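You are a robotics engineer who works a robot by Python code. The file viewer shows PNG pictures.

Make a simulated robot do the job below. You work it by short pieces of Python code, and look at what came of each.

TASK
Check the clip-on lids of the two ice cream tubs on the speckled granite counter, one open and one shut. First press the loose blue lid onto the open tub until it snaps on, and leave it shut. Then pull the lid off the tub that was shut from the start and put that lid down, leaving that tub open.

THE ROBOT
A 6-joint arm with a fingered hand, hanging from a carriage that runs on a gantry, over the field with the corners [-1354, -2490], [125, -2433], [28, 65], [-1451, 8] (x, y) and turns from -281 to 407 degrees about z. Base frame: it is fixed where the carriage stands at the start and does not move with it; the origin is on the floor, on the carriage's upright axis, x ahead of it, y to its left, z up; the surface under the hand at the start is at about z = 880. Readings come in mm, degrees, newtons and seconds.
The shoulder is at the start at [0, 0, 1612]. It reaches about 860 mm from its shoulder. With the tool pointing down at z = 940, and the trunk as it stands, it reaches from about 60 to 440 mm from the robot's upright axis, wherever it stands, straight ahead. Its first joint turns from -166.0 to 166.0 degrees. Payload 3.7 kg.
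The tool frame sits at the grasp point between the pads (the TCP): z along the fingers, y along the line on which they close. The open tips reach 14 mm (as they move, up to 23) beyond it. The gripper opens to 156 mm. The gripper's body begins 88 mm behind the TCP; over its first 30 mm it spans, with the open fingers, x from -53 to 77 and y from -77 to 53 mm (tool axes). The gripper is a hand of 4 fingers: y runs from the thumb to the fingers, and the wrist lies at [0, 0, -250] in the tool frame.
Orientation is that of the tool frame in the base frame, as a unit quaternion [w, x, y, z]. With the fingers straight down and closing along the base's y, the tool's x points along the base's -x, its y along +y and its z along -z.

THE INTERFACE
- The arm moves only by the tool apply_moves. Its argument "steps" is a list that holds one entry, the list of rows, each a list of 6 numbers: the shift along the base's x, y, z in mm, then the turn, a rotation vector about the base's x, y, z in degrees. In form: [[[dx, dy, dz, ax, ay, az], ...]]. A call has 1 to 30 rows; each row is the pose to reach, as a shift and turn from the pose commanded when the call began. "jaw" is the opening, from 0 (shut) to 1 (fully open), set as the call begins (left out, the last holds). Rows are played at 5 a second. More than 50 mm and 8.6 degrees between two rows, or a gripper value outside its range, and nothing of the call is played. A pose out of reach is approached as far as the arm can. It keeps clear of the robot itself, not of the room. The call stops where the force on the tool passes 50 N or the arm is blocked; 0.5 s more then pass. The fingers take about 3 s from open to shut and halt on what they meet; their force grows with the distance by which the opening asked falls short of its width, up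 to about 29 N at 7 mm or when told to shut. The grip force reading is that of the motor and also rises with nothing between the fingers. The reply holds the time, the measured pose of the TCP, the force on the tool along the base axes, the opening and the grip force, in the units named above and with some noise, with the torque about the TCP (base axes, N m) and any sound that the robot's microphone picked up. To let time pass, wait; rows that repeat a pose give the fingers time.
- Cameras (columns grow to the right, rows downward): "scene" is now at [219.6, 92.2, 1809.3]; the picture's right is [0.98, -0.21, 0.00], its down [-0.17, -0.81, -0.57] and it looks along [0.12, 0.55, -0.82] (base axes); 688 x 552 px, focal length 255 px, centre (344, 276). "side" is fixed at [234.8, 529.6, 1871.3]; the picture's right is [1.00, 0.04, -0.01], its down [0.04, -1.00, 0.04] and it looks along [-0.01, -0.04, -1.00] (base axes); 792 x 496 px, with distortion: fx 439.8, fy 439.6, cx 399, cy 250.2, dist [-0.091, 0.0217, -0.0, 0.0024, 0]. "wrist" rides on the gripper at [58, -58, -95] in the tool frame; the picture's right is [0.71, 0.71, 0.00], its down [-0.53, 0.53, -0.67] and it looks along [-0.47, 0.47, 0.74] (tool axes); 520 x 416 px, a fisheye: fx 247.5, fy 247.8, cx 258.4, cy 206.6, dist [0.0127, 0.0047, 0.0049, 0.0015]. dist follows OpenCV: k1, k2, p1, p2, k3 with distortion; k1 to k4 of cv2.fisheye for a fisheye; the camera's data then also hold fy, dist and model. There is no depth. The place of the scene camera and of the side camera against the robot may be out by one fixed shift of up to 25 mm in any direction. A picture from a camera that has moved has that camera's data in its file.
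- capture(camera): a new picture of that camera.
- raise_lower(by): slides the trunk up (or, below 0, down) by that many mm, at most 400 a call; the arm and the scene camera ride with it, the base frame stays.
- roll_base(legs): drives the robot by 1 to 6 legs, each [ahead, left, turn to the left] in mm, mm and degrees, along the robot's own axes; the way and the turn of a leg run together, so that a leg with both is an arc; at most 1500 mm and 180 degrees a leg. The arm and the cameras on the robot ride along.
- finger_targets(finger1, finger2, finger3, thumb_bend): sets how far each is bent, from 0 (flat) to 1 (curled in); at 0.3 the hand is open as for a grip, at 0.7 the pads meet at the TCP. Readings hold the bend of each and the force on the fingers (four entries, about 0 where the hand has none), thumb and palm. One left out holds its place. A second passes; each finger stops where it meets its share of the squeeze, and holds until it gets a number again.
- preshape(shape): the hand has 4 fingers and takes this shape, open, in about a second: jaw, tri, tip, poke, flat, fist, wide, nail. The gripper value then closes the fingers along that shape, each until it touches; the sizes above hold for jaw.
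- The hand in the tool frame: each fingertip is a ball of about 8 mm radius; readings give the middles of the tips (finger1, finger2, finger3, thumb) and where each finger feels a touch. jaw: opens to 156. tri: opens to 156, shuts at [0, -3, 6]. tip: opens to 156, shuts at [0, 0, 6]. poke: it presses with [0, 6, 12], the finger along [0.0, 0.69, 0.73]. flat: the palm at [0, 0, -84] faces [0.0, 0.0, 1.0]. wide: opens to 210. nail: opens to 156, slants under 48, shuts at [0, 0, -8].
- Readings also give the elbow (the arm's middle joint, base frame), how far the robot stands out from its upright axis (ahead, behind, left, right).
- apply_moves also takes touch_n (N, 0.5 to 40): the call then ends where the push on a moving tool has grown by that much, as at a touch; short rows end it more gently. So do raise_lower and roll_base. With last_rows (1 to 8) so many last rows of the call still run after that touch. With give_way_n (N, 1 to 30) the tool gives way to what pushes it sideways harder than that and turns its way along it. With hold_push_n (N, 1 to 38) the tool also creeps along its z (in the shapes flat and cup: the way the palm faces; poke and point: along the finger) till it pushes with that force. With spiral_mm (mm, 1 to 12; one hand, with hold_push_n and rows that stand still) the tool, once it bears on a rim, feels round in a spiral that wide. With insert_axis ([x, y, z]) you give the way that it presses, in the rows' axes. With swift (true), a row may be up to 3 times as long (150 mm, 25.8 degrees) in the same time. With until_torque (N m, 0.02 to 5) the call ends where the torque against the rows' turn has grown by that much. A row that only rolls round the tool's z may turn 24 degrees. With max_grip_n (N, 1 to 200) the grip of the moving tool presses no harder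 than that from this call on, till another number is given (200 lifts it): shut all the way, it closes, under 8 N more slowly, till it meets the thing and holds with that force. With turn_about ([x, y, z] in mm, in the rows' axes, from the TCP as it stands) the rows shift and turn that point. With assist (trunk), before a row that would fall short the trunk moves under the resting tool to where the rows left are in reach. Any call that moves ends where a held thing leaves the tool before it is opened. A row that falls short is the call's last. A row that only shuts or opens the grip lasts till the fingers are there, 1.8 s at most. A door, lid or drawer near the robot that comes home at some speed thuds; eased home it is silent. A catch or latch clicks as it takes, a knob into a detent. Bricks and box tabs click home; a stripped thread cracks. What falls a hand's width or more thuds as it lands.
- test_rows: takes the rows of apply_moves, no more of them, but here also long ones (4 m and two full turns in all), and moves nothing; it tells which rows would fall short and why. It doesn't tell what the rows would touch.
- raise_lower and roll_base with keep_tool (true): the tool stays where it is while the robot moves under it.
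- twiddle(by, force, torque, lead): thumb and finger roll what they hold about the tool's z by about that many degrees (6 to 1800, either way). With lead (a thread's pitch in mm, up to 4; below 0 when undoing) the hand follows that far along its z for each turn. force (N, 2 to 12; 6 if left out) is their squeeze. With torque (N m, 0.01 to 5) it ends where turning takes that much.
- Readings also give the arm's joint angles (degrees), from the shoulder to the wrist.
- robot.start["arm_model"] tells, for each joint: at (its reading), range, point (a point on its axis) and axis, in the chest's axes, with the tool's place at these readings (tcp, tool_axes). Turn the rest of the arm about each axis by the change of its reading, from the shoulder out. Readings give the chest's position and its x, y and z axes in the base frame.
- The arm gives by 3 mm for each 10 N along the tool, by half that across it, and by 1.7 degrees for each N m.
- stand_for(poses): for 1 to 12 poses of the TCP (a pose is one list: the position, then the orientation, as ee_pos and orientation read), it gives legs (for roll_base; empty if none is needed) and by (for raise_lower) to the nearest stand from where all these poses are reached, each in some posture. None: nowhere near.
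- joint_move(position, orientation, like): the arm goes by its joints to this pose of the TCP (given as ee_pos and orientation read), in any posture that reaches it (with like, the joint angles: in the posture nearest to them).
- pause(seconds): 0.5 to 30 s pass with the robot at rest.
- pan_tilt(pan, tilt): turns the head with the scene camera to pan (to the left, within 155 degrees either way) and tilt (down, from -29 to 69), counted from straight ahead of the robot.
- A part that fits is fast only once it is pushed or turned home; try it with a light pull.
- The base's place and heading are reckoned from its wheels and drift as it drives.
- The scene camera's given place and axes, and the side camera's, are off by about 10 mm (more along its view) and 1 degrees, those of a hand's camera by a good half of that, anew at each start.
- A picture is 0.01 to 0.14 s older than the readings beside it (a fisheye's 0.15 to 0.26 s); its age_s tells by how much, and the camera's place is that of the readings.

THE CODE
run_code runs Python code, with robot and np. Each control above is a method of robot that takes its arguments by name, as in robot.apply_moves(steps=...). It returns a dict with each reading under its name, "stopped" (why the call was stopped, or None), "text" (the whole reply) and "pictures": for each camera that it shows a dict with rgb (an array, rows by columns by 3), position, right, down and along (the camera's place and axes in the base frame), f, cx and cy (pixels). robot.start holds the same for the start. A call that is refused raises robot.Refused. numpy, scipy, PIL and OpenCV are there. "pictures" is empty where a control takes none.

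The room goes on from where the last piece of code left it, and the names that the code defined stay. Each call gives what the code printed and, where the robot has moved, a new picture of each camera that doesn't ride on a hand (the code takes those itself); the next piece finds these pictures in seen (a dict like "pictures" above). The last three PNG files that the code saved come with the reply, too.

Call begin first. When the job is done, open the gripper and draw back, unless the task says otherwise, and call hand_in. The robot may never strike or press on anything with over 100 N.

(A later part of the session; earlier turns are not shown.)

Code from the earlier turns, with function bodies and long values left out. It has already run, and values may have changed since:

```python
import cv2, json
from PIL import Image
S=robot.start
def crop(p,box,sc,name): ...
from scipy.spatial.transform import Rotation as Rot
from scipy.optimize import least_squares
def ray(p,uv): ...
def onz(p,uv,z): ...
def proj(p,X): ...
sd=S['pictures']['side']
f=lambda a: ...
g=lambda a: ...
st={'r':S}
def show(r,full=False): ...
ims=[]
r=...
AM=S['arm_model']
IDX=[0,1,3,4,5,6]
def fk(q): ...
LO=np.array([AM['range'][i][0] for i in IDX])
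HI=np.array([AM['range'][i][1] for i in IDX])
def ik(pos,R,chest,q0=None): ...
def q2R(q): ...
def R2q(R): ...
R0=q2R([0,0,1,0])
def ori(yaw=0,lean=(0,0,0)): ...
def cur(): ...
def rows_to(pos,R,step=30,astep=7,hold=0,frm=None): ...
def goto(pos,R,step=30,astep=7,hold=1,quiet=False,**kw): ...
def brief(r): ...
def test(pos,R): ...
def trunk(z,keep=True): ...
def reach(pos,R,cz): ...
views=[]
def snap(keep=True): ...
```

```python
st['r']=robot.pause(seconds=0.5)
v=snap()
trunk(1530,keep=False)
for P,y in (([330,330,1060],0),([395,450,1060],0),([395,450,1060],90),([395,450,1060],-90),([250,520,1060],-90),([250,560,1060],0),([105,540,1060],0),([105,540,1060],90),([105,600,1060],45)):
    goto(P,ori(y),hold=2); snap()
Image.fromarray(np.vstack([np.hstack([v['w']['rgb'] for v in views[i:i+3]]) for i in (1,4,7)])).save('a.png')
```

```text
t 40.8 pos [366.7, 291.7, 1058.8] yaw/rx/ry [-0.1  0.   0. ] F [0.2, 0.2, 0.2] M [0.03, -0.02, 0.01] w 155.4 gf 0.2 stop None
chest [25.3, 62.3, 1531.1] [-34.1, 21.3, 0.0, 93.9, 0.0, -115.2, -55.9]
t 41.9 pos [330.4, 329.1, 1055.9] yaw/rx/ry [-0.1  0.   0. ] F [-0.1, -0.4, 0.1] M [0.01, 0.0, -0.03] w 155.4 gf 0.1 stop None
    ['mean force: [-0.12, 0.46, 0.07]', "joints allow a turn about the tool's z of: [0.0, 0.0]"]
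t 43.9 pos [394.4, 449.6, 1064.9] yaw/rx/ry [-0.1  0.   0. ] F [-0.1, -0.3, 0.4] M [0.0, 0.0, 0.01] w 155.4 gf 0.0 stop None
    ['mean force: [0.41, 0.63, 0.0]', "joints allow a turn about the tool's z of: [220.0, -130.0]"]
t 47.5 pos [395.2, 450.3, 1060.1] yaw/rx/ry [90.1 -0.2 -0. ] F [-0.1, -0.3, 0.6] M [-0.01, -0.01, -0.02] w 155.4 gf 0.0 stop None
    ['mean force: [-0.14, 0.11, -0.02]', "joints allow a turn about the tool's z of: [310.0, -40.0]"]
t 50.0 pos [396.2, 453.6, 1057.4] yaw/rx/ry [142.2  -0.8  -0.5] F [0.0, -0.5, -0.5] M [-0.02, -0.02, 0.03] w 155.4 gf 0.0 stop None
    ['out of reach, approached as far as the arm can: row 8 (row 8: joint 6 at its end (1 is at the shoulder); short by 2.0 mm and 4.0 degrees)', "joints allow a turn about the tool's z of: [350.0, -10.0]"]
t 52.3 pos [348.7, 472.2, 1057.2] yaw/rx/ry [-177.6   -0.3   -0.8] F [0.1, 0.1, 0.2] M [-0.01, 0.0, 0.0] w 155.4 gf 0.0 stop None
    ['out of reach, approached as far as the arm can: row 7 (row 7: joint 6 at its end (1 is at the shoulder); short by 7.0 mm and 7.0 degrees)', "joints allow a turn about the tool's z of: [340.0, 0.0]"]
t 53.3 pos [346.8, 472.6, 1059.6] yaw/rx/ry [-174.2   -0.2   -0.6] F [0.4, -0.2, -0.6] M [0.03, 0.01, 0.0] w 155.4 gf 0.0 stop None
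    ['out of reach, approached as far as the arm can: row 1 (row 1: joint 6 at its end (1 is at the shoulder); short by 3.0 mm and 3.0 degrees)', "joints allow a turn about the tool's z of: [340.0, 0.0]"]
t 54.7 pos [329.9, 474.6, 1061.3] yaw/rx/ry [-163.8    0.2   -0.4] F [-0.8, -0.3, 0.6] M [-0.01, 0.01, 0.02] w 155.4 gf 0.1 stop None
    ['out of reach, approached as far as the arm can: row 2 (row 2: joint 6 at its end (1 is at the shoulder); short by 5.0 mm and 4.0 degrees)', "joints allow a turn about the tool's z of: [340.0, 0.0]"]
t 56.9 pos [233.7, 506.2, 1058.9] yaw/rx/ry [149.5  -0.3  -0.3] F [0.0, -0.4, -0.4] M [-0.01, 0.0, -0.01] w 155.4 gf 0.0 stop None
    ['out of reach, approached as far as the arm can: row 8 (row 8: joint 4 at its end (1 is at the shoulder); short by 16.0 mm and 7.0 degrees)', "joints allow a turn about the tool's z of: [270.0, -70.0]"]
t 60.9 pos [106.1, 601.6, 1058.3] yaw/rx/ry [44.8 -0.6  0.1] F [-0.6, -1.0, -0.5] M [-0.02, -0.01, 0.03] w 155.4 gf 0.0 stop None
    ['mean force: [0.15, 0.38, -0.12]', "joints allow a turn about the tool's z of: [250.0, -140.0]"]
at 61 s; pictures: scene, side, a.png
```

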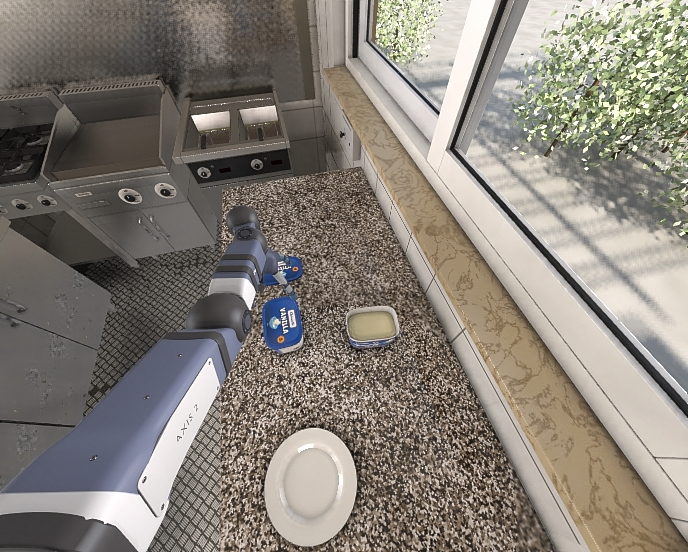

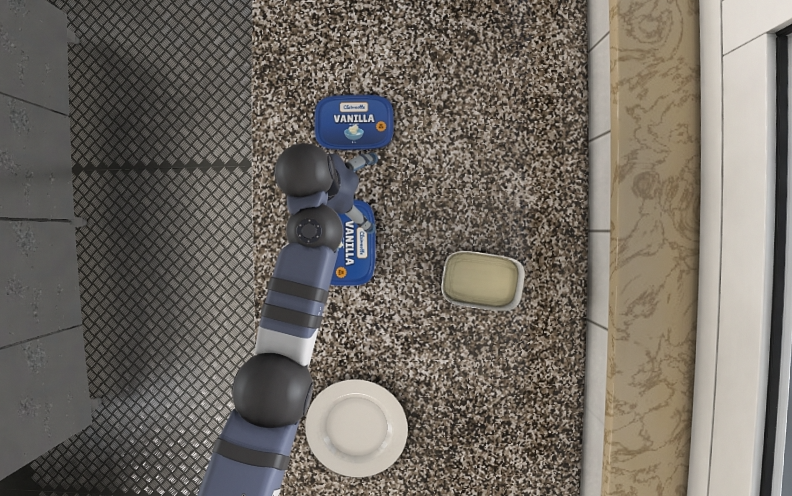

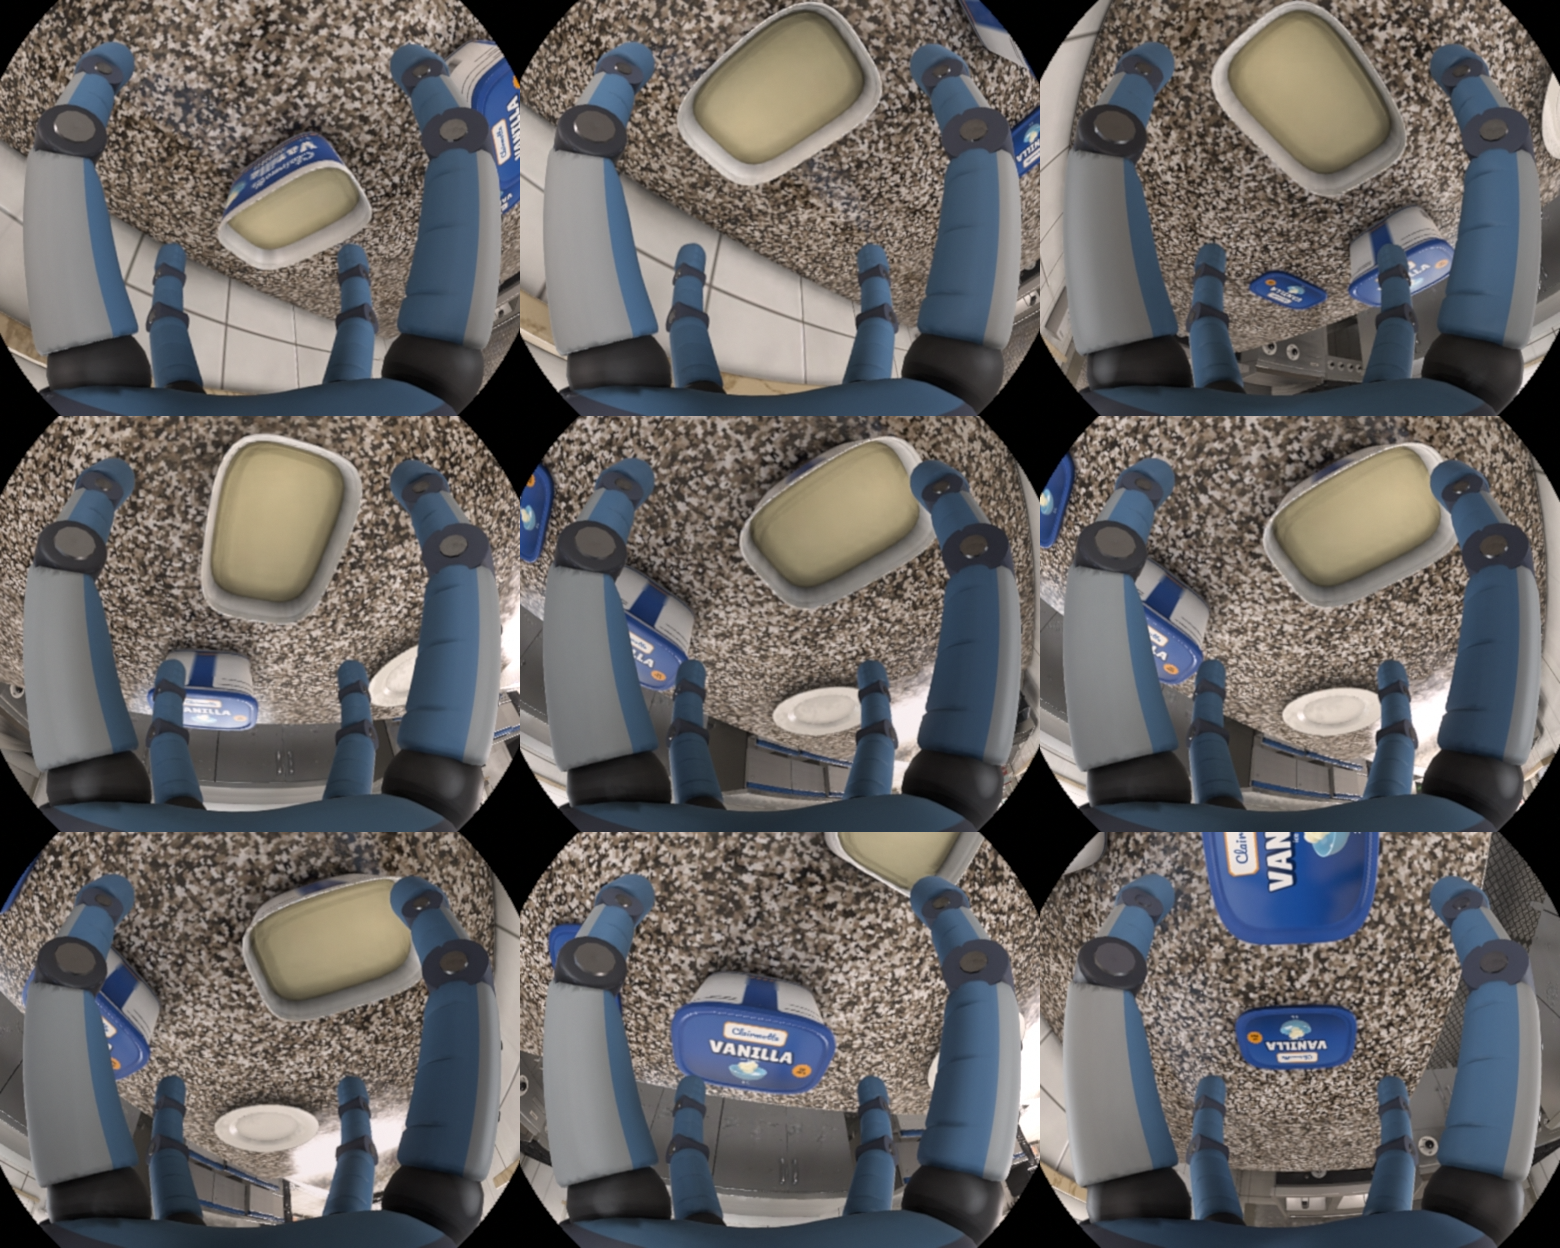

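```python
def corr(p,x):
    # x: 3 shift in cam axes (mm), 3 rotvec in cam axes (deg)
    R=np.array([p['right'],p['down'],p['along']]).T
    U,_,Vt=np.linalg.svd(R); R=U@Vt
    R2=R@Rot.from_rotvec(np.radians(x[3:6])).as_matrix()
    q=dict(p); q['position']=np.array(p['position'])+R@x[:3]; q['right'],q['down'],q['along']=R2.T
    return q
X0,X1,Y0,Y1=-120,640,150,1000
GX,GY=np.meshgrid(np.arange(X0,X1,1.0),np.arange(Y1,Y0,-1.0))
def rect(p,z,img=None,gx=None,gy=None):
    gx=GX if gx is None else gx; gy=GY if gy is None else gy
    P=np.c_[gx.ravel(),gy.ravel(),np.full(gx.size,z)]
    uv=proj(p,P).astype(np.float32).reshape(gx.shape+(2,))
    return cv2.remap(p['rgb'] if img is None else img,uv[...,0],uv[...,1],cv2.INTER_CUBIC,borderValue=0)
# mask of the fingers in the wrist picture (jaw open)
wm=np.zeros((416,520),np.uint8)
cv2.fillPoly(wm,[np.array([[140,3],[385,3],[385,70],[410,130],[410,200],[395,300],[380,235],[330,235],[330,290],[195,290],[195,235],[125,235],[112,150],[140,70]])],255)
def objmask(z=880):
    m=np.full(GX.shape,255,np.uint8); return m
def gran(p):
    # granite = textured and not blue
    g=cv2.cvtColor(p['rgb'],cv2.COLOR_RGB2GRAY).astype(np.float32)
    s=np.sqrt(np.maximum(cv2.blur(g*g,(7,7))-cv2.blur(g,(7,7))**2,0))
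    a=p['rgb'].astype(int); blue=(a[...,2]-a[...,0])>25
    m=((s>11)&~blue).astype(np.uint8)*255
    m=cv2.morphologyEx(m,cv2.MORPH_OPEN,np.ones((13,13),np.uint8))
    return cv2.erode(m,np.ones((7,7),np.uint8))
def prep(p,z,mask,sig=1.5):
    g=cv2.cvtColor(rect(p,z),cv2.COLOR_RGB2GRAY).astype(np.float32)
    g=cv2.GaussianBlur(g,(0,0),sig)-cv2.GaussianBlur(g,(0,0),8)
    return g,rect(p,z,mask)>200
def match(A,B,pa,pb,z,srch=30,h=20,stp=25,thr=0.55):
    (ga,ma),(gb,mb)=A,B; out=[]
    for i in range(h+srch,ga.shape[0]-h-srch,stp):
        for j in range(h+srch,ga.shape[1]-h-srch,stp):
            if not ma[i-h:i+h+1,j-h:j+h+1].all() or not mb[i,j]: continue
            c=cv2.matchTemplate(gb[i-h-srch:i+h+srch+1,j-h-srch:j+h+srch+1],ga[i-h:i+h+1,j-h:j+h+1],cv2.TM_CCOEFF_NORMED)
            y,x=np.unravel_index(c.argmax(),c.shape)
            if c[y,x]<thr or min(x,y)==0 or max(x,y)==2*srch: continue
            dx=0.5*(c[y,x-1]-c[y,x+1])/(c[y,x-1]-2*c[y,x]+c[y,x+1]); dy=0.5*(c[y-1,x]-c[y+1,x])/(c[y-1,x]-2*c[y,x]+c[y+1,x])
            Pa=[GX[i,j],GY[i,j],z]; Pb=[GX[i,j]+x-srch+dx,GY[i,j]-(y-srch+dy),z]
            out.append(np.r_[proj(pa,Pa)[0],proj(pb,Pb)[0]])
    return np.array(out)
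par=np.zeros(13); par[12]=880
def calib(par,srch,vs):
    z=par[12]; ps=corr(sd,par[6:12]); B=prep(ps,z,gran(sd),1.0)
    M=[]
    for v in vs:
        pw=corr(v['w'],par[:6]); A=prep(pw,z,gran(v['w'])&wm)
        M.append(match(A,B,pw,ps,z,srch=srch))
    print([len(m) for m in M])
    def res(x):
        ps=corr(sd,x[6:12]); o=[]
        for v,m in zip(vs,M):
            if len(m): o.append((onz(corr(v['w'],x[:6]),m[:,:2],x[12])-onz(ps,m[:,2:],x[12]))[:,:2].ravel())
        return np.r_[np.concatenate(o),x[:3]/6,x[3:6]/0.6,x[6:9]/20,x[9:12]/1.0,(x[12]-880)/10]
    s=least_squares(res,par,loss='soft_l1',f_scale=1.0)
    print(np.round(s.x,2).tolist(),'med',np.median(abs(s.fun)))
    return s.x,M
par,M=calib(par,40,views); par,M=calib(par,10,views); par,M=calib(par,6,views)
ps=corr(sd,par[6:12])
for v,m in zip(views,M):
    if len(m):
        d=(onz(corr(v['w'],par[:6]),m[:,:2],par[12])-onz(ps,m[:,2:],par[12]))[:,:2]; print(v['pos'],len(m),d.mean(0),d.std(0))
```

```text
[90, 18, 58, 61, 72, 54, 69, 52, 28, 71]
[0.13, -0.12, 13.07, -0.31, -0.36, -0.18, 8.97, -2.74, 27.15, 0.19, -0.91, 0.28, 873.25] med 0.46186283754769875
[100, 19, 64, 58, 66, 56, 69, 49, 25, 85]
[0.09, 0.33, 12.75, -0.3, -0.36, -0.17, 6.85, -1.7, 26.96, 0.25, -0.78, 0.28, 873.85] med 0.4128163697076701
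[100, 18, 71, 61, 65, 48, 67, 52, 28, 87]
[0.12, 0.07, 12.99, -0.3, -0.36, -0.18, 7.12, -1.76, 27.27, 0.25, -0.8, 0.27, 873.51] med 0.4231149726573449
[ 366.3  291.9 1139.3] 100 [-0.3  0.4] [0.3 0.2]
[ 330.5  329.  1055.9] 18 [-0.2  0.6] [0.5 0.1]
[ 394.2  449.3 1064.7] 71 [ 0.2 -0.8] [0.2 0.5]
[ 395.1  450.4 1060.1] 61 [ 1.  -0.1] [0.4 0.2]
[ 396.3  453.9 1057.4] 65 [-0.4  0.6] [0.1 0.5]
[ 348.9  472.2 1057.3] 48 [-0.   0.1] [0.5 0.2]
[ 346.5  472.8 1059.3] 67 [0.5 0.5] [0.2 0.2]
[ 329.8  474.7 1061.4] 52 [-0.1 -2.1] [0.6 0.3]
[ 234.1  505.9 1058.9] 28 [-0.7 -1. ] [0.4 0.3]
[ 105.9  601.6 1058.5] 87 [-0.2  0.1] [0.2 0.7]
at 61 s; pictures: none, as the robot has not moved
```

```python
W=lambda v:corr(v['w'],par[:6]); SD=lambda v:corr(v['s'],par[6:12]); ps=corr(sd,par[6:12])
def grid(c,hx,hy,res=0.5): return np.meshgrid(np.arange(c[0]-hx,c[0]+hx,res),np.arange(c[1]+hy,c[1]-hy,-res))
def zfit(pa,pb,c,zs,hx=35,hy=35):
    gx,gy=grid(c,hx,hy,1); o=[]
    for z in zs:
        a=rect(pa,z,None,gx,gy)[...,0].astype(float); b=rect(pb,z,None,gx,gy)[...,0].astype(float)
        o.append(np.corrcoef(a.ravel(),b.ravel())[0,1])
    return zs[np.argmax(o)],max(o)
print('shut label z',zfit(W(views[8]),ps,(100,520),np.arange(930,980,0.5)))
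print('loose label z',zfit(W(views[9]),ps,(95,785),np.arange(865,905,0.5)))
def panel(p,c,z,hx=120,hy=120):
    gx,gy=grid(c,hx,hy); im=rect(p,z,None,gx,gy).copy()
    for x in range(int(np.ceil((c[0]-hx)/50))*50,int(c[0]+hx),50):
        u=int((x-gx[0,0])*2); cv2.line(im,(u,0),(u,10),(255,0,0),1); cv2.putText(im,str(x),(u+2,22),0,0.4,(255,255,0),1)
    for y in range(int(np.ceil((c[1]-hy)/50))*50,int(c[1]+hy),50):
        u=int((gy[0,0]-y)*2); cv2.line(im,(0,u),(10,u),(255,0,0),1); cv2.putText(im,str(y),(12,u+4),0,0.4,(255,255,0),1)
    return im
A=np.hstack([panel(ps,(95,785),885),panel(W(views[9]),(95,785),885),panel(ps,(100,520),952)])
B=np.hstack([panel(ps,(390,450),950),panel(W(views[2]),(390,450),950),panel(W(views[4]),(390,450),950)])
Image.fromarray(np.vstack([A,B])).save('a.png')
crop(views[8]['w'],(130,120,350,280),5,'b.png')
crop(views[9]['w'],(150,60,350,260),5,'c.png')
```

```text
shut label z (np.float64(967.0), np.float64(0.9800690106962826))
loose label z (np.float64(881.0), np.float64(0.9459662614037956))
at 61 s; pictures: a.png, b.png, c.png
```

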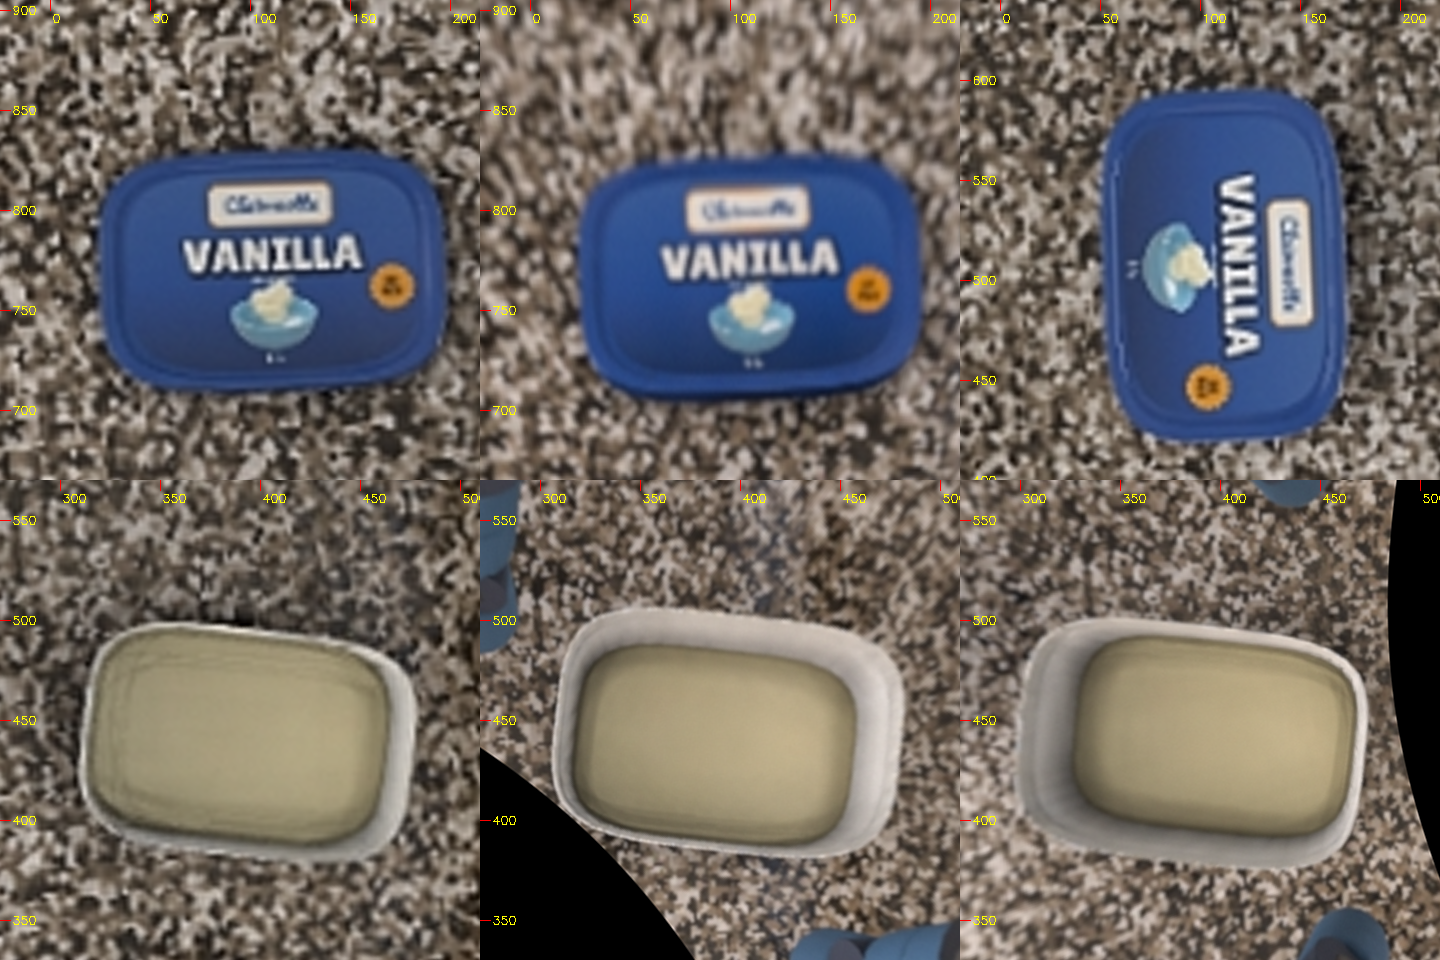

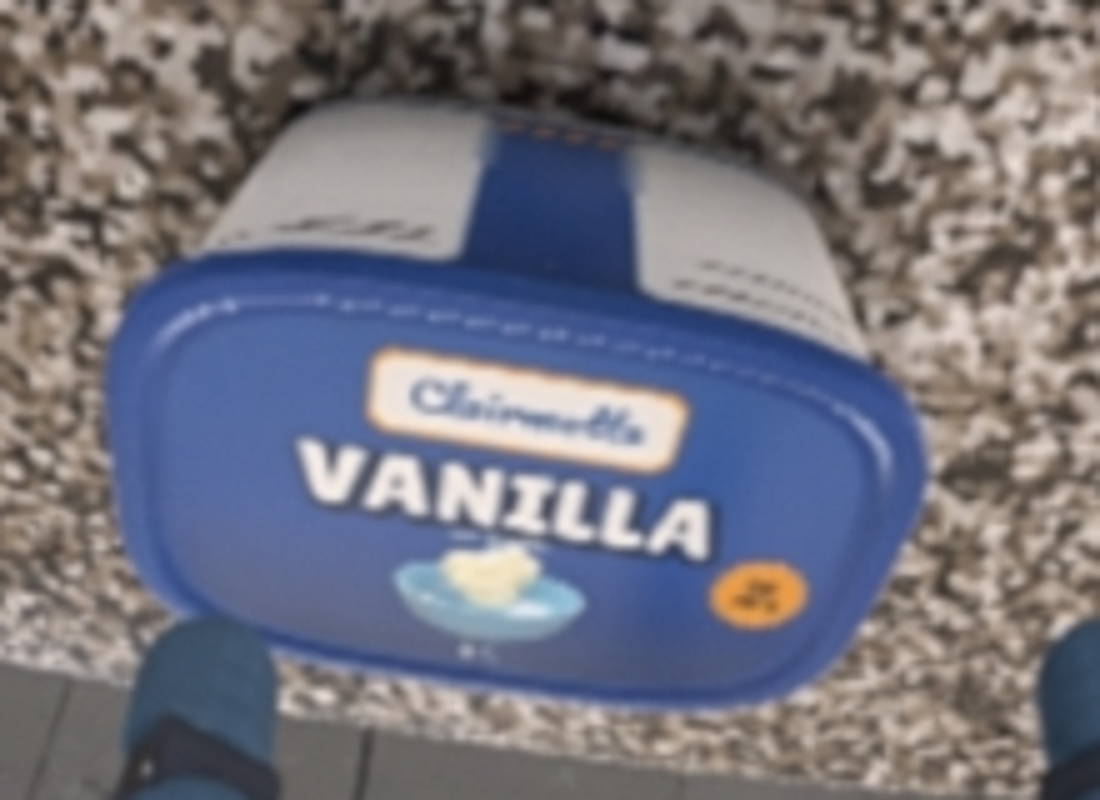

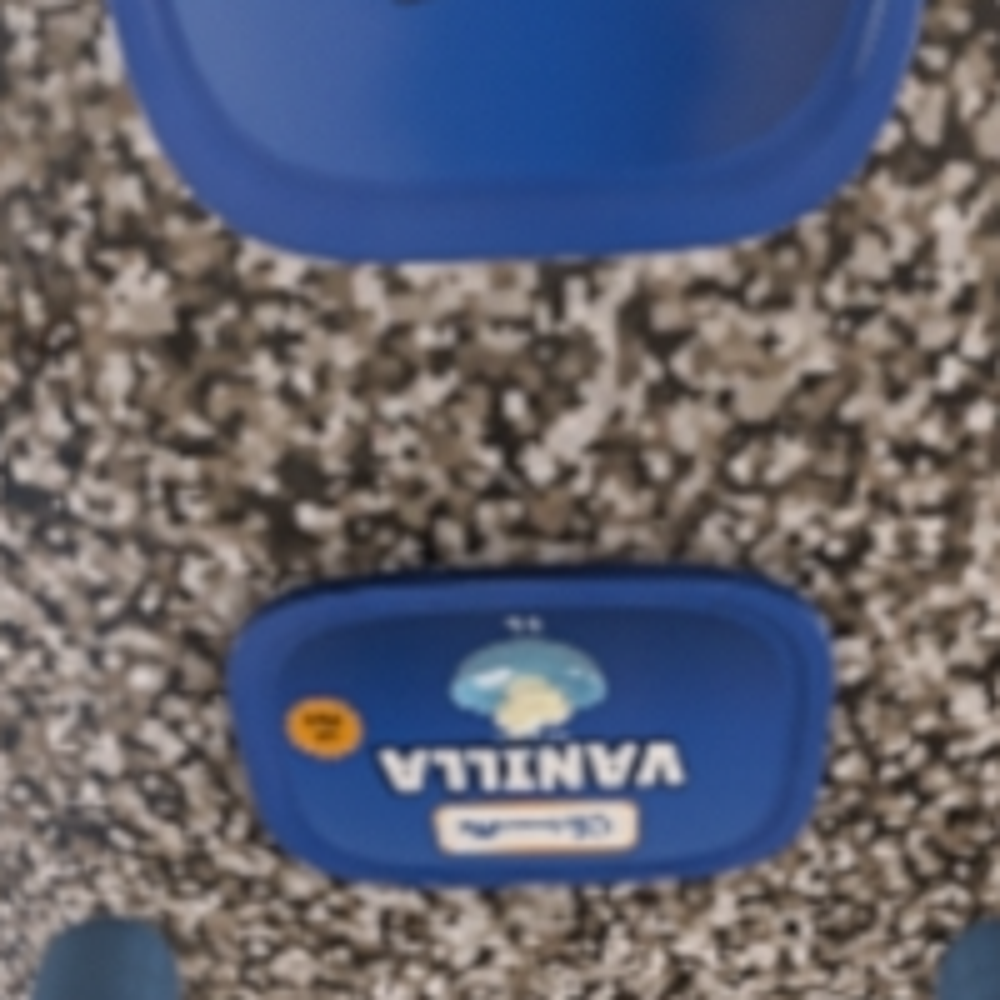

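```python
from scipy.ndimage import map_coordinates, gaussian_filter1d
def outline(c,yaw,a,b,n,N=120):
    t=np.linspace(0,2*np.pi,N,endpoint=False); r=(abs(np.cos(t))**n+abs(np.sin(t))**n)**(-1/n)
    P=np.c_[a*r*np.cos(t),b*r*np.sin(t)]
    T=np.roll(P,-1,0)-np.roll(P,1,0); Nn=np.c_[T[:,1],-T[:,0]]; Nn/=np.linalg.norm(Nn,axis=1)[:,None]
    Rz=Rot.from_euler('z',yaw,degrees=True).as_matrix()[:2,:2]
    return P@Rz.T+c[:2], Nn@Rz.T
def sdist(P,c,yaw,a,b,n):
    Rz=Rot.from_euler('z',yaw,degrees=True).as_matrix()[:2,:2]; Q=(P[:,:2]-c[:2])@Rz
    u=abs(Q[:,0]/a); v=abs(Q[:,1]/b); F=(u**n+v**n)**(1/n)
    g=np.hypot((u/F)**(n-1)/a,(v/F)**(n-1)/b); return (F-1)/g
def samp(p,P,img):
    uv=proj(p,P.reshape(-1,3)); return map_coordinates(img,[uv[:,1],uv[:,0]],order=1,cval=np.nan).reshape(P.shape[:-1])
def blue_edges(p,x,z,rng=9):
    a=p['rgb'].astype(float); img=a[...,2]-a[...,0]
    P,Nn=outline(np.array(x[:2]),*x[2:6]); s=np.arange(-rng,rng,0.25)
    Q=P[:,None]+Nn[:,None]*s[None,:,None]; Q=np.concatenate([Q,np.full(Q.shape[:2]+(1,),z)],2)
    I=samp(p,Q,img); out=[]
    for k in range(len(P)):
        i=I[k]
        if np.isnan(i).any(): continue
        hi=np.median(i[:12]); lo=np.median(i[-12:])
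        if hi<35 or lo>15: continue
        j=np.where(i>(hi+lo)/2)[0].max()
        if j<len(s)-1: out.append(Q[k,j]+(Q[k,j+1]-Q[k,j])*((i[j]-(hi+lo)/2)/(i[j]-i[j+1])))
    return np.array(out)
def fit_lid(p,x,z,free=6,it=3):
    x=np.array(x,float)
    for _ in range(it):
        E=blue_edges(p,x,z)
        s=least_squares(lambda y:sdist(E,y[:2],*np.r_[y,x[free:]][2:6]),x[:free],loss='soft_l1',f_scale=0.4)
        x=np.r_[s.x,x[free:]]
    return x,len(E),round(float(np.median(abs(s.fun))),2)
np.set_printoptions(precision=2)
print(fit_lid(ps,[111,769,2,86,60,4.5],881))
print(fit_lid(ps,[112,507,92,86,60,4.5],966))
def rim_score(x,z,vs):
    P,Nn=outline(np.array(x[:2]),*x[2:6],N=160); tot=0
    for p,img,mk in vs:
        I=[samp(p,np.c_[P+Nn*d,np.full(len(P),z)],img) for d in(-0.8,0.8)]
        m=samp(p,np.c_[P,np.full(len(P),z)],mk)>200
        tot+=np.nansum((I[0]-I[1])[m])
    return tot
from scipy.optimize import minimize
def white(p):
    a=p['rgb'].astype(np.float32); return a[...,2]-1.0*abs(a[...,0]-a[...,2])
vs=[(W(v),white(v['w']),wm.astype(float)) for v in views[0:8]]
best=None
for z0 in (960,965):
    s=minimize(lambda y:-rim_score(y[:6],y[6],vs),[393,440,-6,83,56,4.5,z0],method='Powell',options=dict(xtol=0.02,direc=np.diag([1,1,.5,1,1,.2,1])))
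    print(s.x,s.fun)
    if best is None or s.fun<best.fun: best=s
TUB=best.x
def draw(p,x,z,sc=2,col=(255,0,0),im=None):
    im=cv2.resize(p['rgb'],None,fx=sc,fy=sc,interpolation=cv2.INTER_CUBIC) if im is None else im
    P,_=outline(np.array(x[:2]),*x[2:6],N=60)
    for u in proj(p,np.c_[P,np.full(len(P),z)]): cv2.circle(im,(int((u[0]+.5)*sc),int((u[1]+.5)*sc)),1,col,-1)
    return im
Image.fromarray(np.vstack([np.hstack([draw(W(views[i]),TUB,TUB[6],2)[0:560,260:860] for i in ii]) for ii in((1,2,3),(4,5,7))])).save('a.png')
Image.fromarray(draw(ps,TUB,TUB[6],6)[1440:1920,2580:3220]).save('b.png')
```

```text
(array([110.27, 770.89,   1.92,  86.97,  60.12,   3.86]), 120, 0.14)
(array([113.39, 507.72,  92.24,  86.52,  59.77,   3.84]), 120, 0.1)
[390.66 440.57  -6.34  81.54  56.25   3.91 962.42] -44507.234
[390.66 440.57  -6.34  81.51  56.24   3.92 962.45] -44511.945
at 61 s; pictures: a.png, b.png
```

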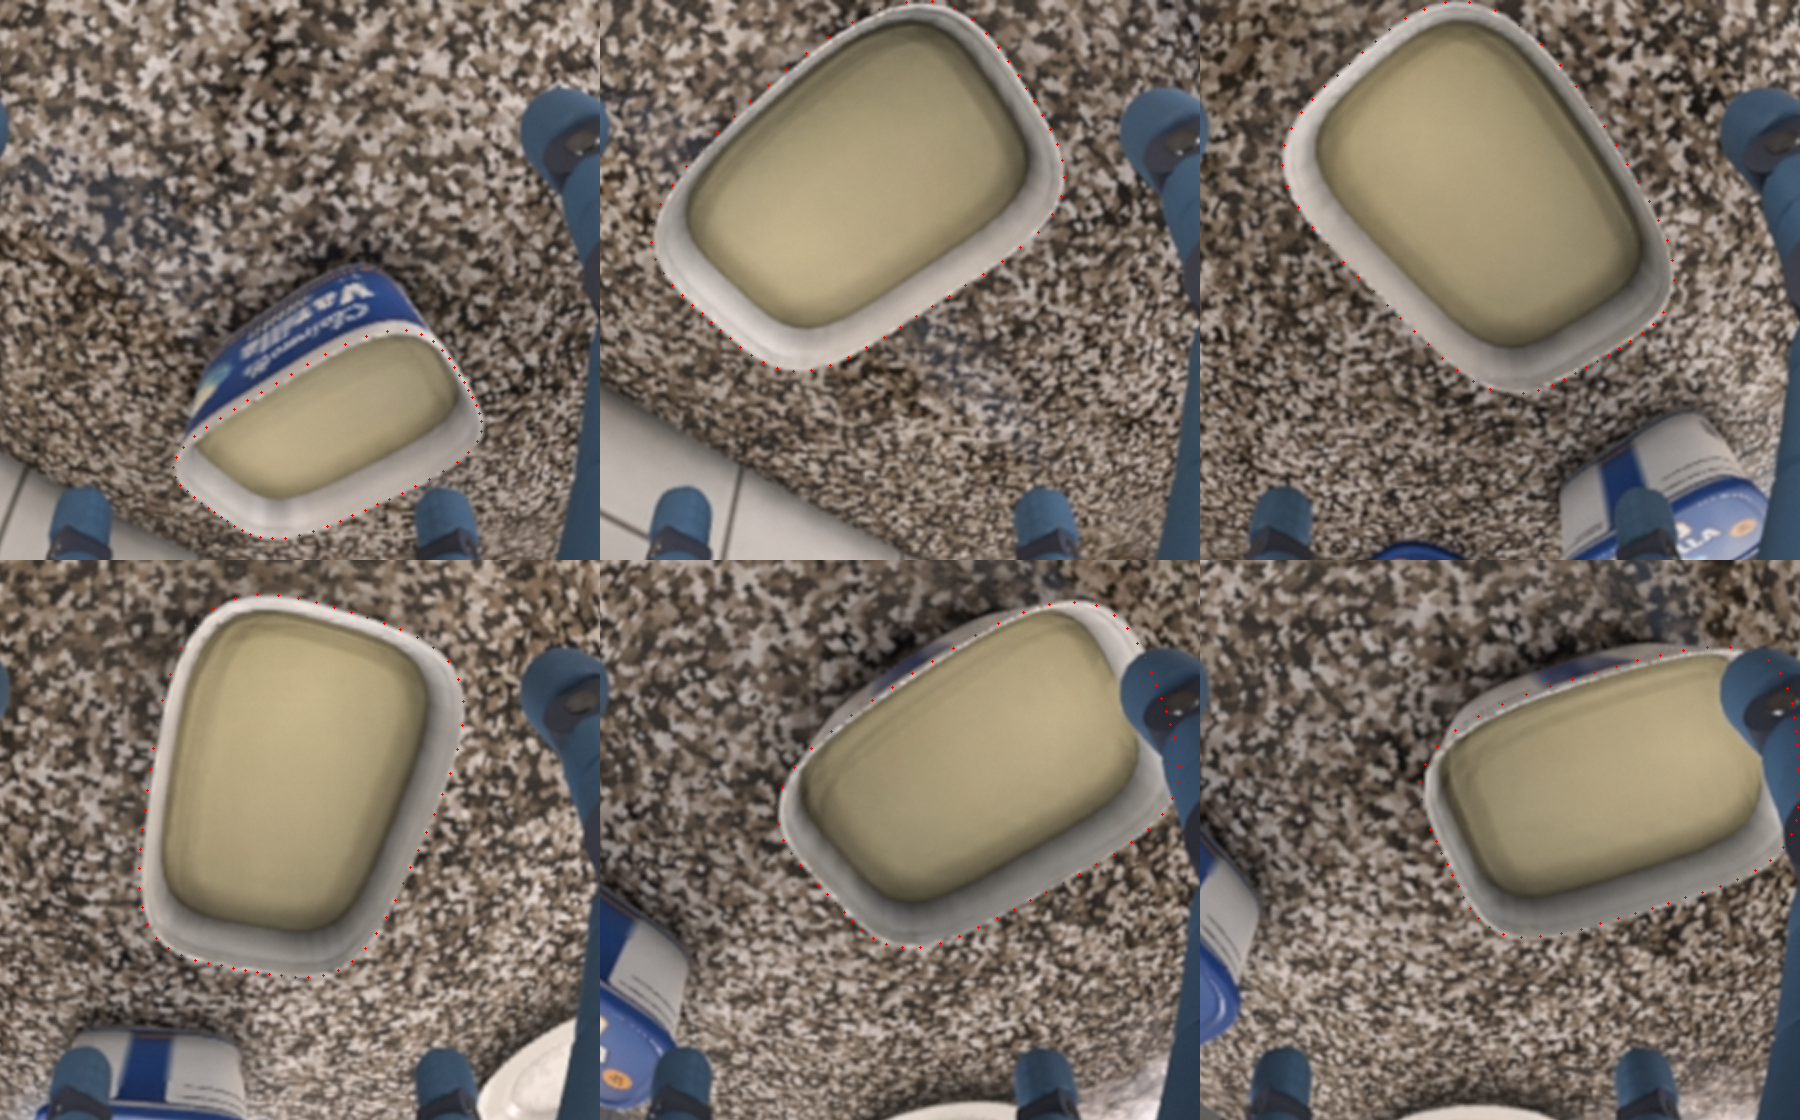

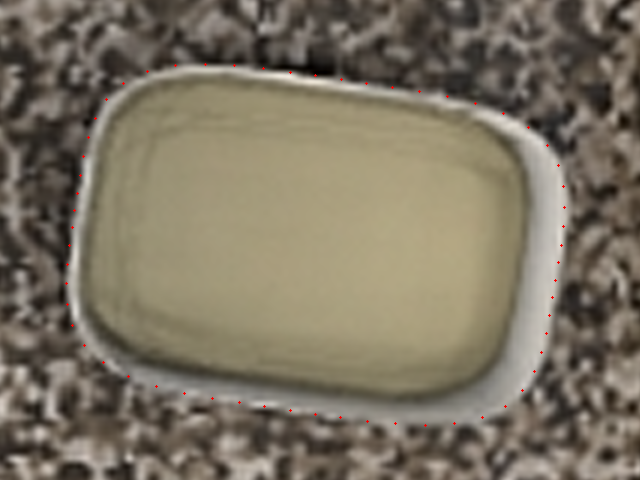

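```python
LID=np.array([110.27,770.89,1.92,86.97,60.12,3.86]); SHUT=np.array([113.39,507.72,92.24,86.52,59.77,3.84])
def lori(az,lean,yaw):
    a=np.radians(az); return ori(yaw,(lean*np.sin(a),-lean*np.cos(a),0))
def play(poses,hold=0,frm=None,quiet=False,**kw):
    p0,Rc=cur() if frm is None else frm
    rows=[[float(x) for x in np.r_[np.array(p)-p0,np.degrees(Rot.from_matrix(R@Rc.T).as_rotvec())]] for p,R in poses]
    rows+= [rows[-1]]*hold
    r=robot.apply_moves(steps=[rows],**kw); st['r']=r
    if not quiet or r['stopped'] or 'out of reach' in r['text']: brief(r)
    assert 'out of reach' not in r['text']
    return r
MT=np.array([-16.5,16.5,6])
def dragpose(c,az,lean):
    R=lori(az,lean,az-225); return np.array(c,float)-R@MT,R
def dpath(s,z=889):
    c=np.array([112,735])+ (np.array([250,572])-[112,735])*s + np.array([22,22])*4*s*(1-s)
    return dragpose([c[0],c[1],z],84-22*s,28-18*s)
for s in np.linspace(0,1,6):
    p,R=dpath(s); print(round(s,1),p,reach(p,R,1270))
p,R=dpath(0,930); print(reach(p,R,1270))
# turn the hand in free air first
play([([106,601,1058+4*i],ori(45-8*i)) for i in range(1,13)],jaw=0.32)
play([([106,601,1106+4*i],ori(-51-7.5*i)) for i in range(1,13)],hold=1)
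print(st['r']['joint angles'],st['r']['fingertips'])
```

```text
0.0 [113.86 752.69 905.25] (array([-82.06,  59.39,  37.91,  -2.58, -69.29, 135.71]), np.float64(0.0))
0.2 [157.07 734.94 904.1 ] (array([-78.57,  60.82,  36.06,  -1.41, -72.47, 135.42]), np.float64(0.0))
0.4 [193.35 709.95 902.9 ] (array([-75.51,  60.08,  38.69,   0.52, -77.96, 134.79]), np.float64(0.0))
0.6 [222.67 677.7  901.63] (array([-73.61,  57.69,  44.72,   9.85, -85.15, 127.88]), np.float64(0.0))
0.8 [245.   638.17 900.32] (array([-74.97,  59.74,  41.91,  48.08, -87.3 ,  95.29]), np.float64(0.0))
1.0 [260.3  591.37 898.96] (array([ -58.69,   62.46,   37.37,  -75.91,  -89.41, -152.34]), np.float64(0.0))
(array([-81.81,  60.37,  44.59,  -4.57, -76.94, 137.52]), np.float64(0.0))
t 64.1 pos [105.3, 601.1, 1106.8] yaw/rx/ry [-51.18   0.32  -0.66] F [0.4, -0.1, 0.3] M [0.01, -0.04, -0.02] w 50.1 gf 0.1 stop None
    ["joints allow a turn about the tool's z of: [70.0, -270.0]"]
t 66.6 pos [106.9, 601.2, 1143.4] yaw/rx/ry [-118.31    0.14    0.22] F [-0.6, 0.1, -0.3] M [0.0, -0.01, -0.02] w 50.3 gf 0.1 stop None
    ['out of reach, approached as far as the arm can: row 10 (row 10: joint 6 at its end (1 is at the shoulder); short by 6.0 mm and 8.0 degrees)', "joints allow a turn about the tool's z of: [0.0, -340.0]"]
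Traceback (most recent call last):
  File "code11", line 24, in <module>
    play([([106,601,1106+4*i],ori(-51-7.5*i)) for i in range(1,13)],hold=1)
    ~~~~^^^^^^^^^^^^^^^^^^^^^^^^^^^^^^^^^^^^^^^^^^^^^^^^^^^^^^^^^^^^^^^^^^^
  File "code11", line 11, in play
    assert 'out of reach' not in r['text']
           ^^^^^^^^^^^^^^^^^^^^^^^^^^^^^^^
AssertionError
at 67 s; pictures: scene, side
```

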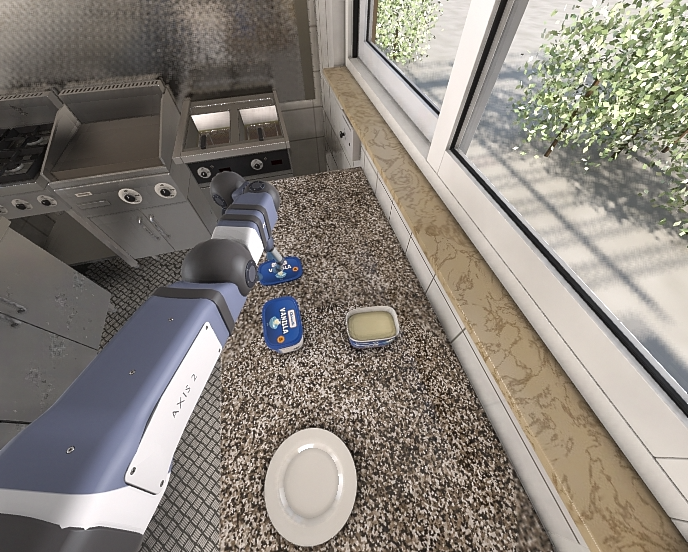

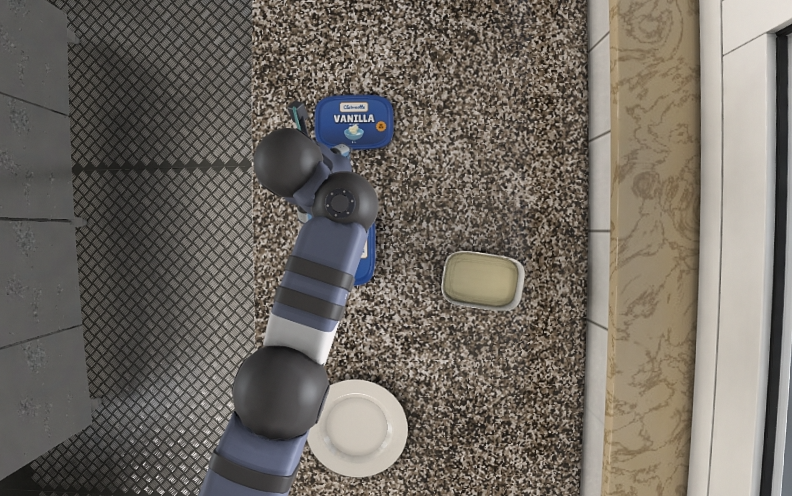

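```python
def qnow(): return np.array(st['r']['joint angles'])[IDX]
def chest(): return np.array(st['r']['chest position'])
print(qnow(),chest()); p,R,_=fk(qnow()); print(p+chest(),st['r']['ee_pos'])
def track(poses,ch=None,q=None,show=True):
    q=qnow() if q is None else q; ch=chest() if ch is None else ch; out=[]
    for p,R in poses:
        q,e=ik(p,R,ch,q); out.append(np.r_[q,e])
    if show: print(np.round(np.array(out),1))
    return q
def jpath(qt,n):
    q0=qnow(); p0,R0_,_=fk(q0); pc,Rc=cur(); off=pc-(p0+chest())
    return [(lambda o:(o[0]+chest()+off*(1-i/n),o[1]))(fk(q0+(qt-q0)*i/n)) for i in range(1,n+1)]
p,R=dpath(0,930); qt,e=ik(p,R,np.array([25,63,1270]),[-82,60,44,0,-77,135]); print(qt,e)
P=jpath(qt,14); print(np.array([a for a,b in P]))
track(P)
```

```text
[-74.2  66.6  23.4 -70.7 -89.8 173.1] [  25.3   62.3 1531.5]
[ 105.69  603.2  1143.46] [106.9, 601.2, 1143.4]
[-81.81  60.37  44.59  -4.57 -76.94 137.52] 3.786252641848159e-13
[[ 103.42  613.82 1145.16]
 [ 100.51  626.51 1147.37]
 [  98.2   639.17 1150.05]
 [  96.51  651.73 1153.21]
 [  95.45  664.09 1156.86]
 [  95.05  676.17 1160.98]
 [  95.29  687.87 1165.56]
 [  96.18  699.1  1170.58]
 [  97.71  709.78 1176.01]
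 [  99.87  719.82 1181.82]
 [ 102.62  729.14 1187.95]
 [ 105.94  737.65 1194.36]
 [ 109.8   745.29 1200.98]
 [ 114.16  751.99 1207.75]]
[[-74.5  66.1  25.  -67.5 -88.9 171.8   0. ]
 [-75.   65.7  26.5 -62.7 -88.  169.2   0. ]
 [-75.6  65.2  28.  -57.9 -87.1 166.6   0. ]
 [-76.1  64.8  29.6 -53.1 -86.2 164.    0. ]
 [-76.7  64.3  31.1 -48.3 -85.3 161.4   0. ]
 [-77.3  63.9  32.7 -43.5 -84.4 158.8   0. ]
 [-77.8  63.4  34.2 -38.7 -83.5 156.2   0. ]
 [-78.4  62.9  35.8 -33.8 -82.6 153.5   0. ]
 [-79.   62.5  37.3 -28.9 -81.6 150.8   0. ]
 [-79.5  62.   38.8 -24.  -80.7 148.1   0. ]
 [-80.1  61.6  40.3 -19.1 -79.8 145.4   0. ]
 [-80.7  61.2  41.7 -14.2 -78.9 142.8   0. ]
 [-81.2  60.8  43.2  -9.4 -77.9 140.1   0. ]
 [-81.8  60.4  44.6  -4.6 -76.9 137.5   0. ]]
at 67 s; pictures: none, as the robot has not moved
```

```python
SH=np.array([25.3,62.3])
def dpath(s,z=889):
    c=np.array([112,735])+ (np.array([250,572])-[112,735])*s + np.array([22,22])*4*s*(1-s)
    az=np.degrees(np.arctan2(c[1]-SH[1],c[0]-SH[0]))
    return dragpose([c[0],c[1],z],az,28-12*s)
p,R=dpath(0,930); qt,e=ik(p,R,np.array([25.3,62.3,1270]),[-82,60,44,0,-77,135]); print(qt,e)
r=play(jpath(qt,14),hold=2); print(qnow())
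trunk(1380,keep=False)
v=snap()
trunk(1275,keep=False)
v=snap(); crop(v['w'],(0,0,520,416),2,'a.png')
track([dpath(s) for s in np.linspace(0,1,6)])
```

```text
[-82.65  60.5   44.29  -0.01 -76.79 135.02] 2.99610530453608e-13
t 69.9 pos [113.3, 753.6, 1205.3] yaw/rx/ry [-142.92   27.36   -3.72] F [0.7, 0.3, -0.9] M [0.01, 0.03, 0.01] w 50.3 gf 0.0 stop None
    ['mean force: [0.45, -0.31, 0.24]', "joints allow a turn about the tool's z of: [40.0, -310.0]"]
[-82.5  61.2  42.5  -1.4 -76.  135.9]
t 72.2 pos [113.7, 752.6, 1054.1] yaw/rx/ry [-142.8    27.35   -3.69] F [-0.3, 0.5, -0.2] M [0.01, 0.01, -0.02] w 50.3 gf 0.0 stop None
chest [24.8, 61.8, 1379.0] [-82.5, 61.1, 0.0, 42.6, -1.4, -76.0, 135.8]
t 74.5 pos [114.4, 752.8, 951.4] yaw/rx/ry [-142.79   27.46   -3.65] F [-0.1, 0.0, 0.0] M [0.0, 0.0, -0.01] w 50.3 gf 0.0 stop None
chest [24.8, 62.1, 1276.4] [-82.5, 61.1, 0.0, 42.8, -1.4, -76.2, 135.8]
[[ -82.6   59.7   35.8   -0.1  -67.5  135.     0. ]
 [ -78.8   59.1   38.1   -0.1  -71.6  135.     0. ]
 [ -75.4   56.6   44.2   -0.1  -77.6  135.1    0. ]
 [ -72.2   52.8   52.9   -0.4  -84.8  135.3    0. ]
 [ -69.2   48.2   63.1    0.2  -92.8  134.8    0. ]
 [ -66.2   42.9   74.3    0.1 -101.2  134.9    0. ]]
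at 75 s; pictures: scene, side, a.png
```

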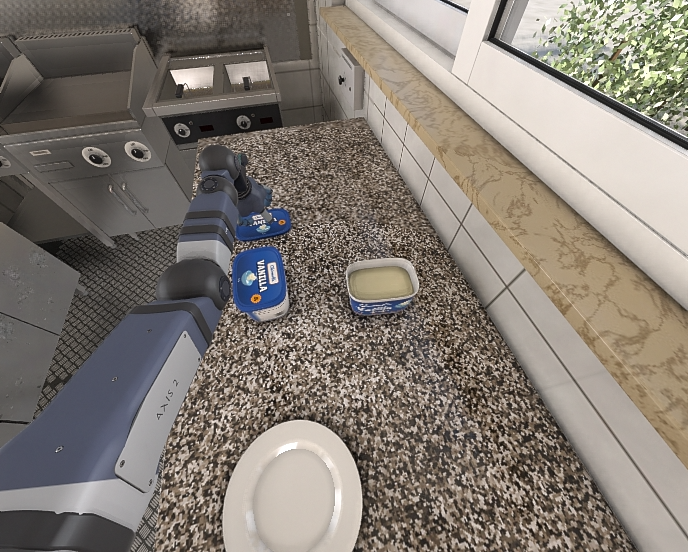

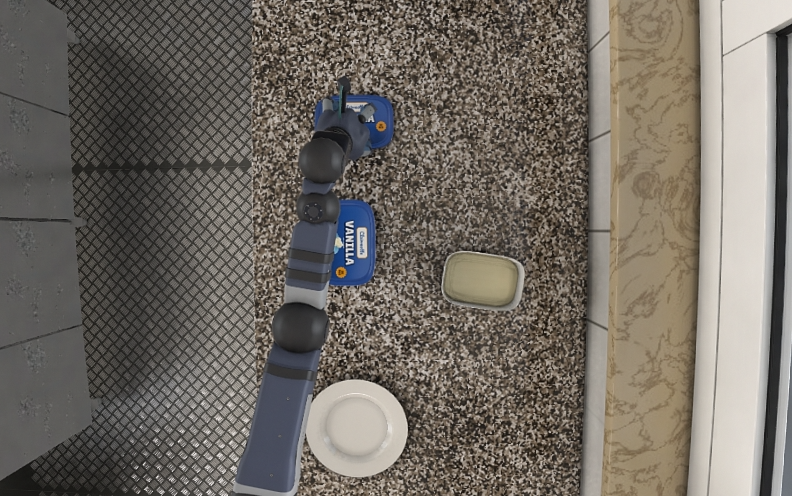

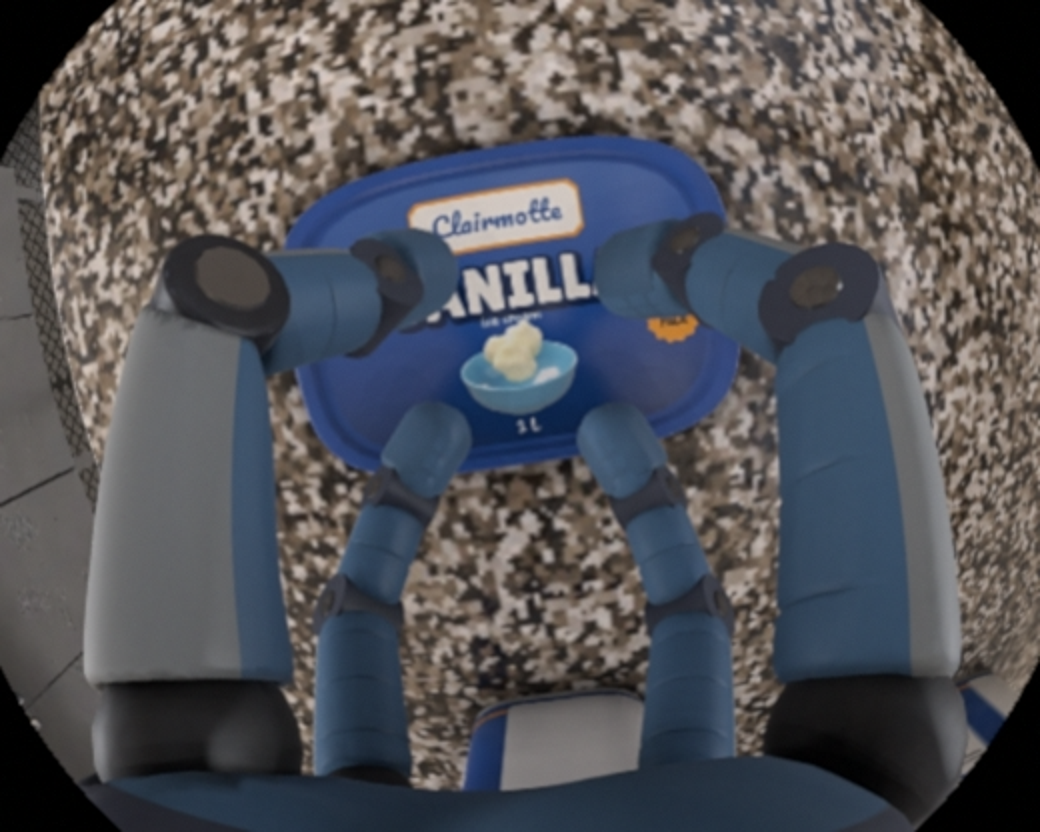

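```python
def tipsW():
    p,R=cur(); return np.array(st['r']['fingertips'])@R.T+p
def fing(): 
    r=st['r']; print('  bend',r['bend'],'ff',r['finger forces'],'tips',r['fingertips'])
r=play([dpath(0,z) for z in (920,910,903)],hold=1)
r=play([dpath(0,z) for z in np.arange(901,882,-1.0)],touch_n=2.5)
r=robot.pause(seconds=0.5); brief(r); fing(); print(tipsW())
v=snap(); crop(v['w'],(0,0,520,416),2,'a.png')
```

```text
t 76.1 pos [114.4, 751.2, 918.5] yaw/rx/ry [-143.47   27.84   -3.93] F [0.2, 0.6, -0.4] M [0.05, 0.02, 0.02] w 50.3 gf 0.0 stop None
    ["joints allow a turn about the tool's z of: [30.0, -310.0]"]
t 77.6 pos [113.8, 754.8, 915.0] yaw/rx/ry [-143.47   27.84   -3.93] F [-0.3, 0.3, 0.7] M [-0.02, 0.05, 0.0] w 50.3 gf 0.2 stop stopped in row 5: the force on the tool changed by as much as was asked; the commanded pose now lies on the row's line, as far along as the tool got
    ['touch: [-, -, [-31.9, 5.3, 15.5], -]', "joints allow a turn about the tool's z of: [30.0, -300.0]", "stopped in row 5: the force on the tool changed by as much as was asked; the commanded pose now lies on the row's line, as far along as the tool got"]
t 78.2 pos [113.8, 754.8, 915.3] yaw/rx/ry [-143.47   27.84   -3.93] F [-0.2, -0.9, 1.9] M [-0.02, 0.02, 0.03] w 49.8 gf 0.0 stop None
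    ['mean force: [0.2, -0.25, 0.67]', 'touch: [-, -, [-31.6, 4.6, 16.4], -]']
  bend [0.57, 0.57, 0.57, 0.57] ff [0.0, 0.0, 1.4, 0.0, 0.0, 0.0] tips [[32.5, 0.5, 6.2], [-0.6, 33.2, 6.6], [-33.0, -0.7, 5.9], [0.3, -32.8, 6.0]]
[[139.92 774.45 920.47]
 [134.3  733.98 898.2 ]
 [ 87.9  740.68 899.36]
 [ 94.08 781.07 921.05]]
at 79 s; pictures: scene, side, a.png
```

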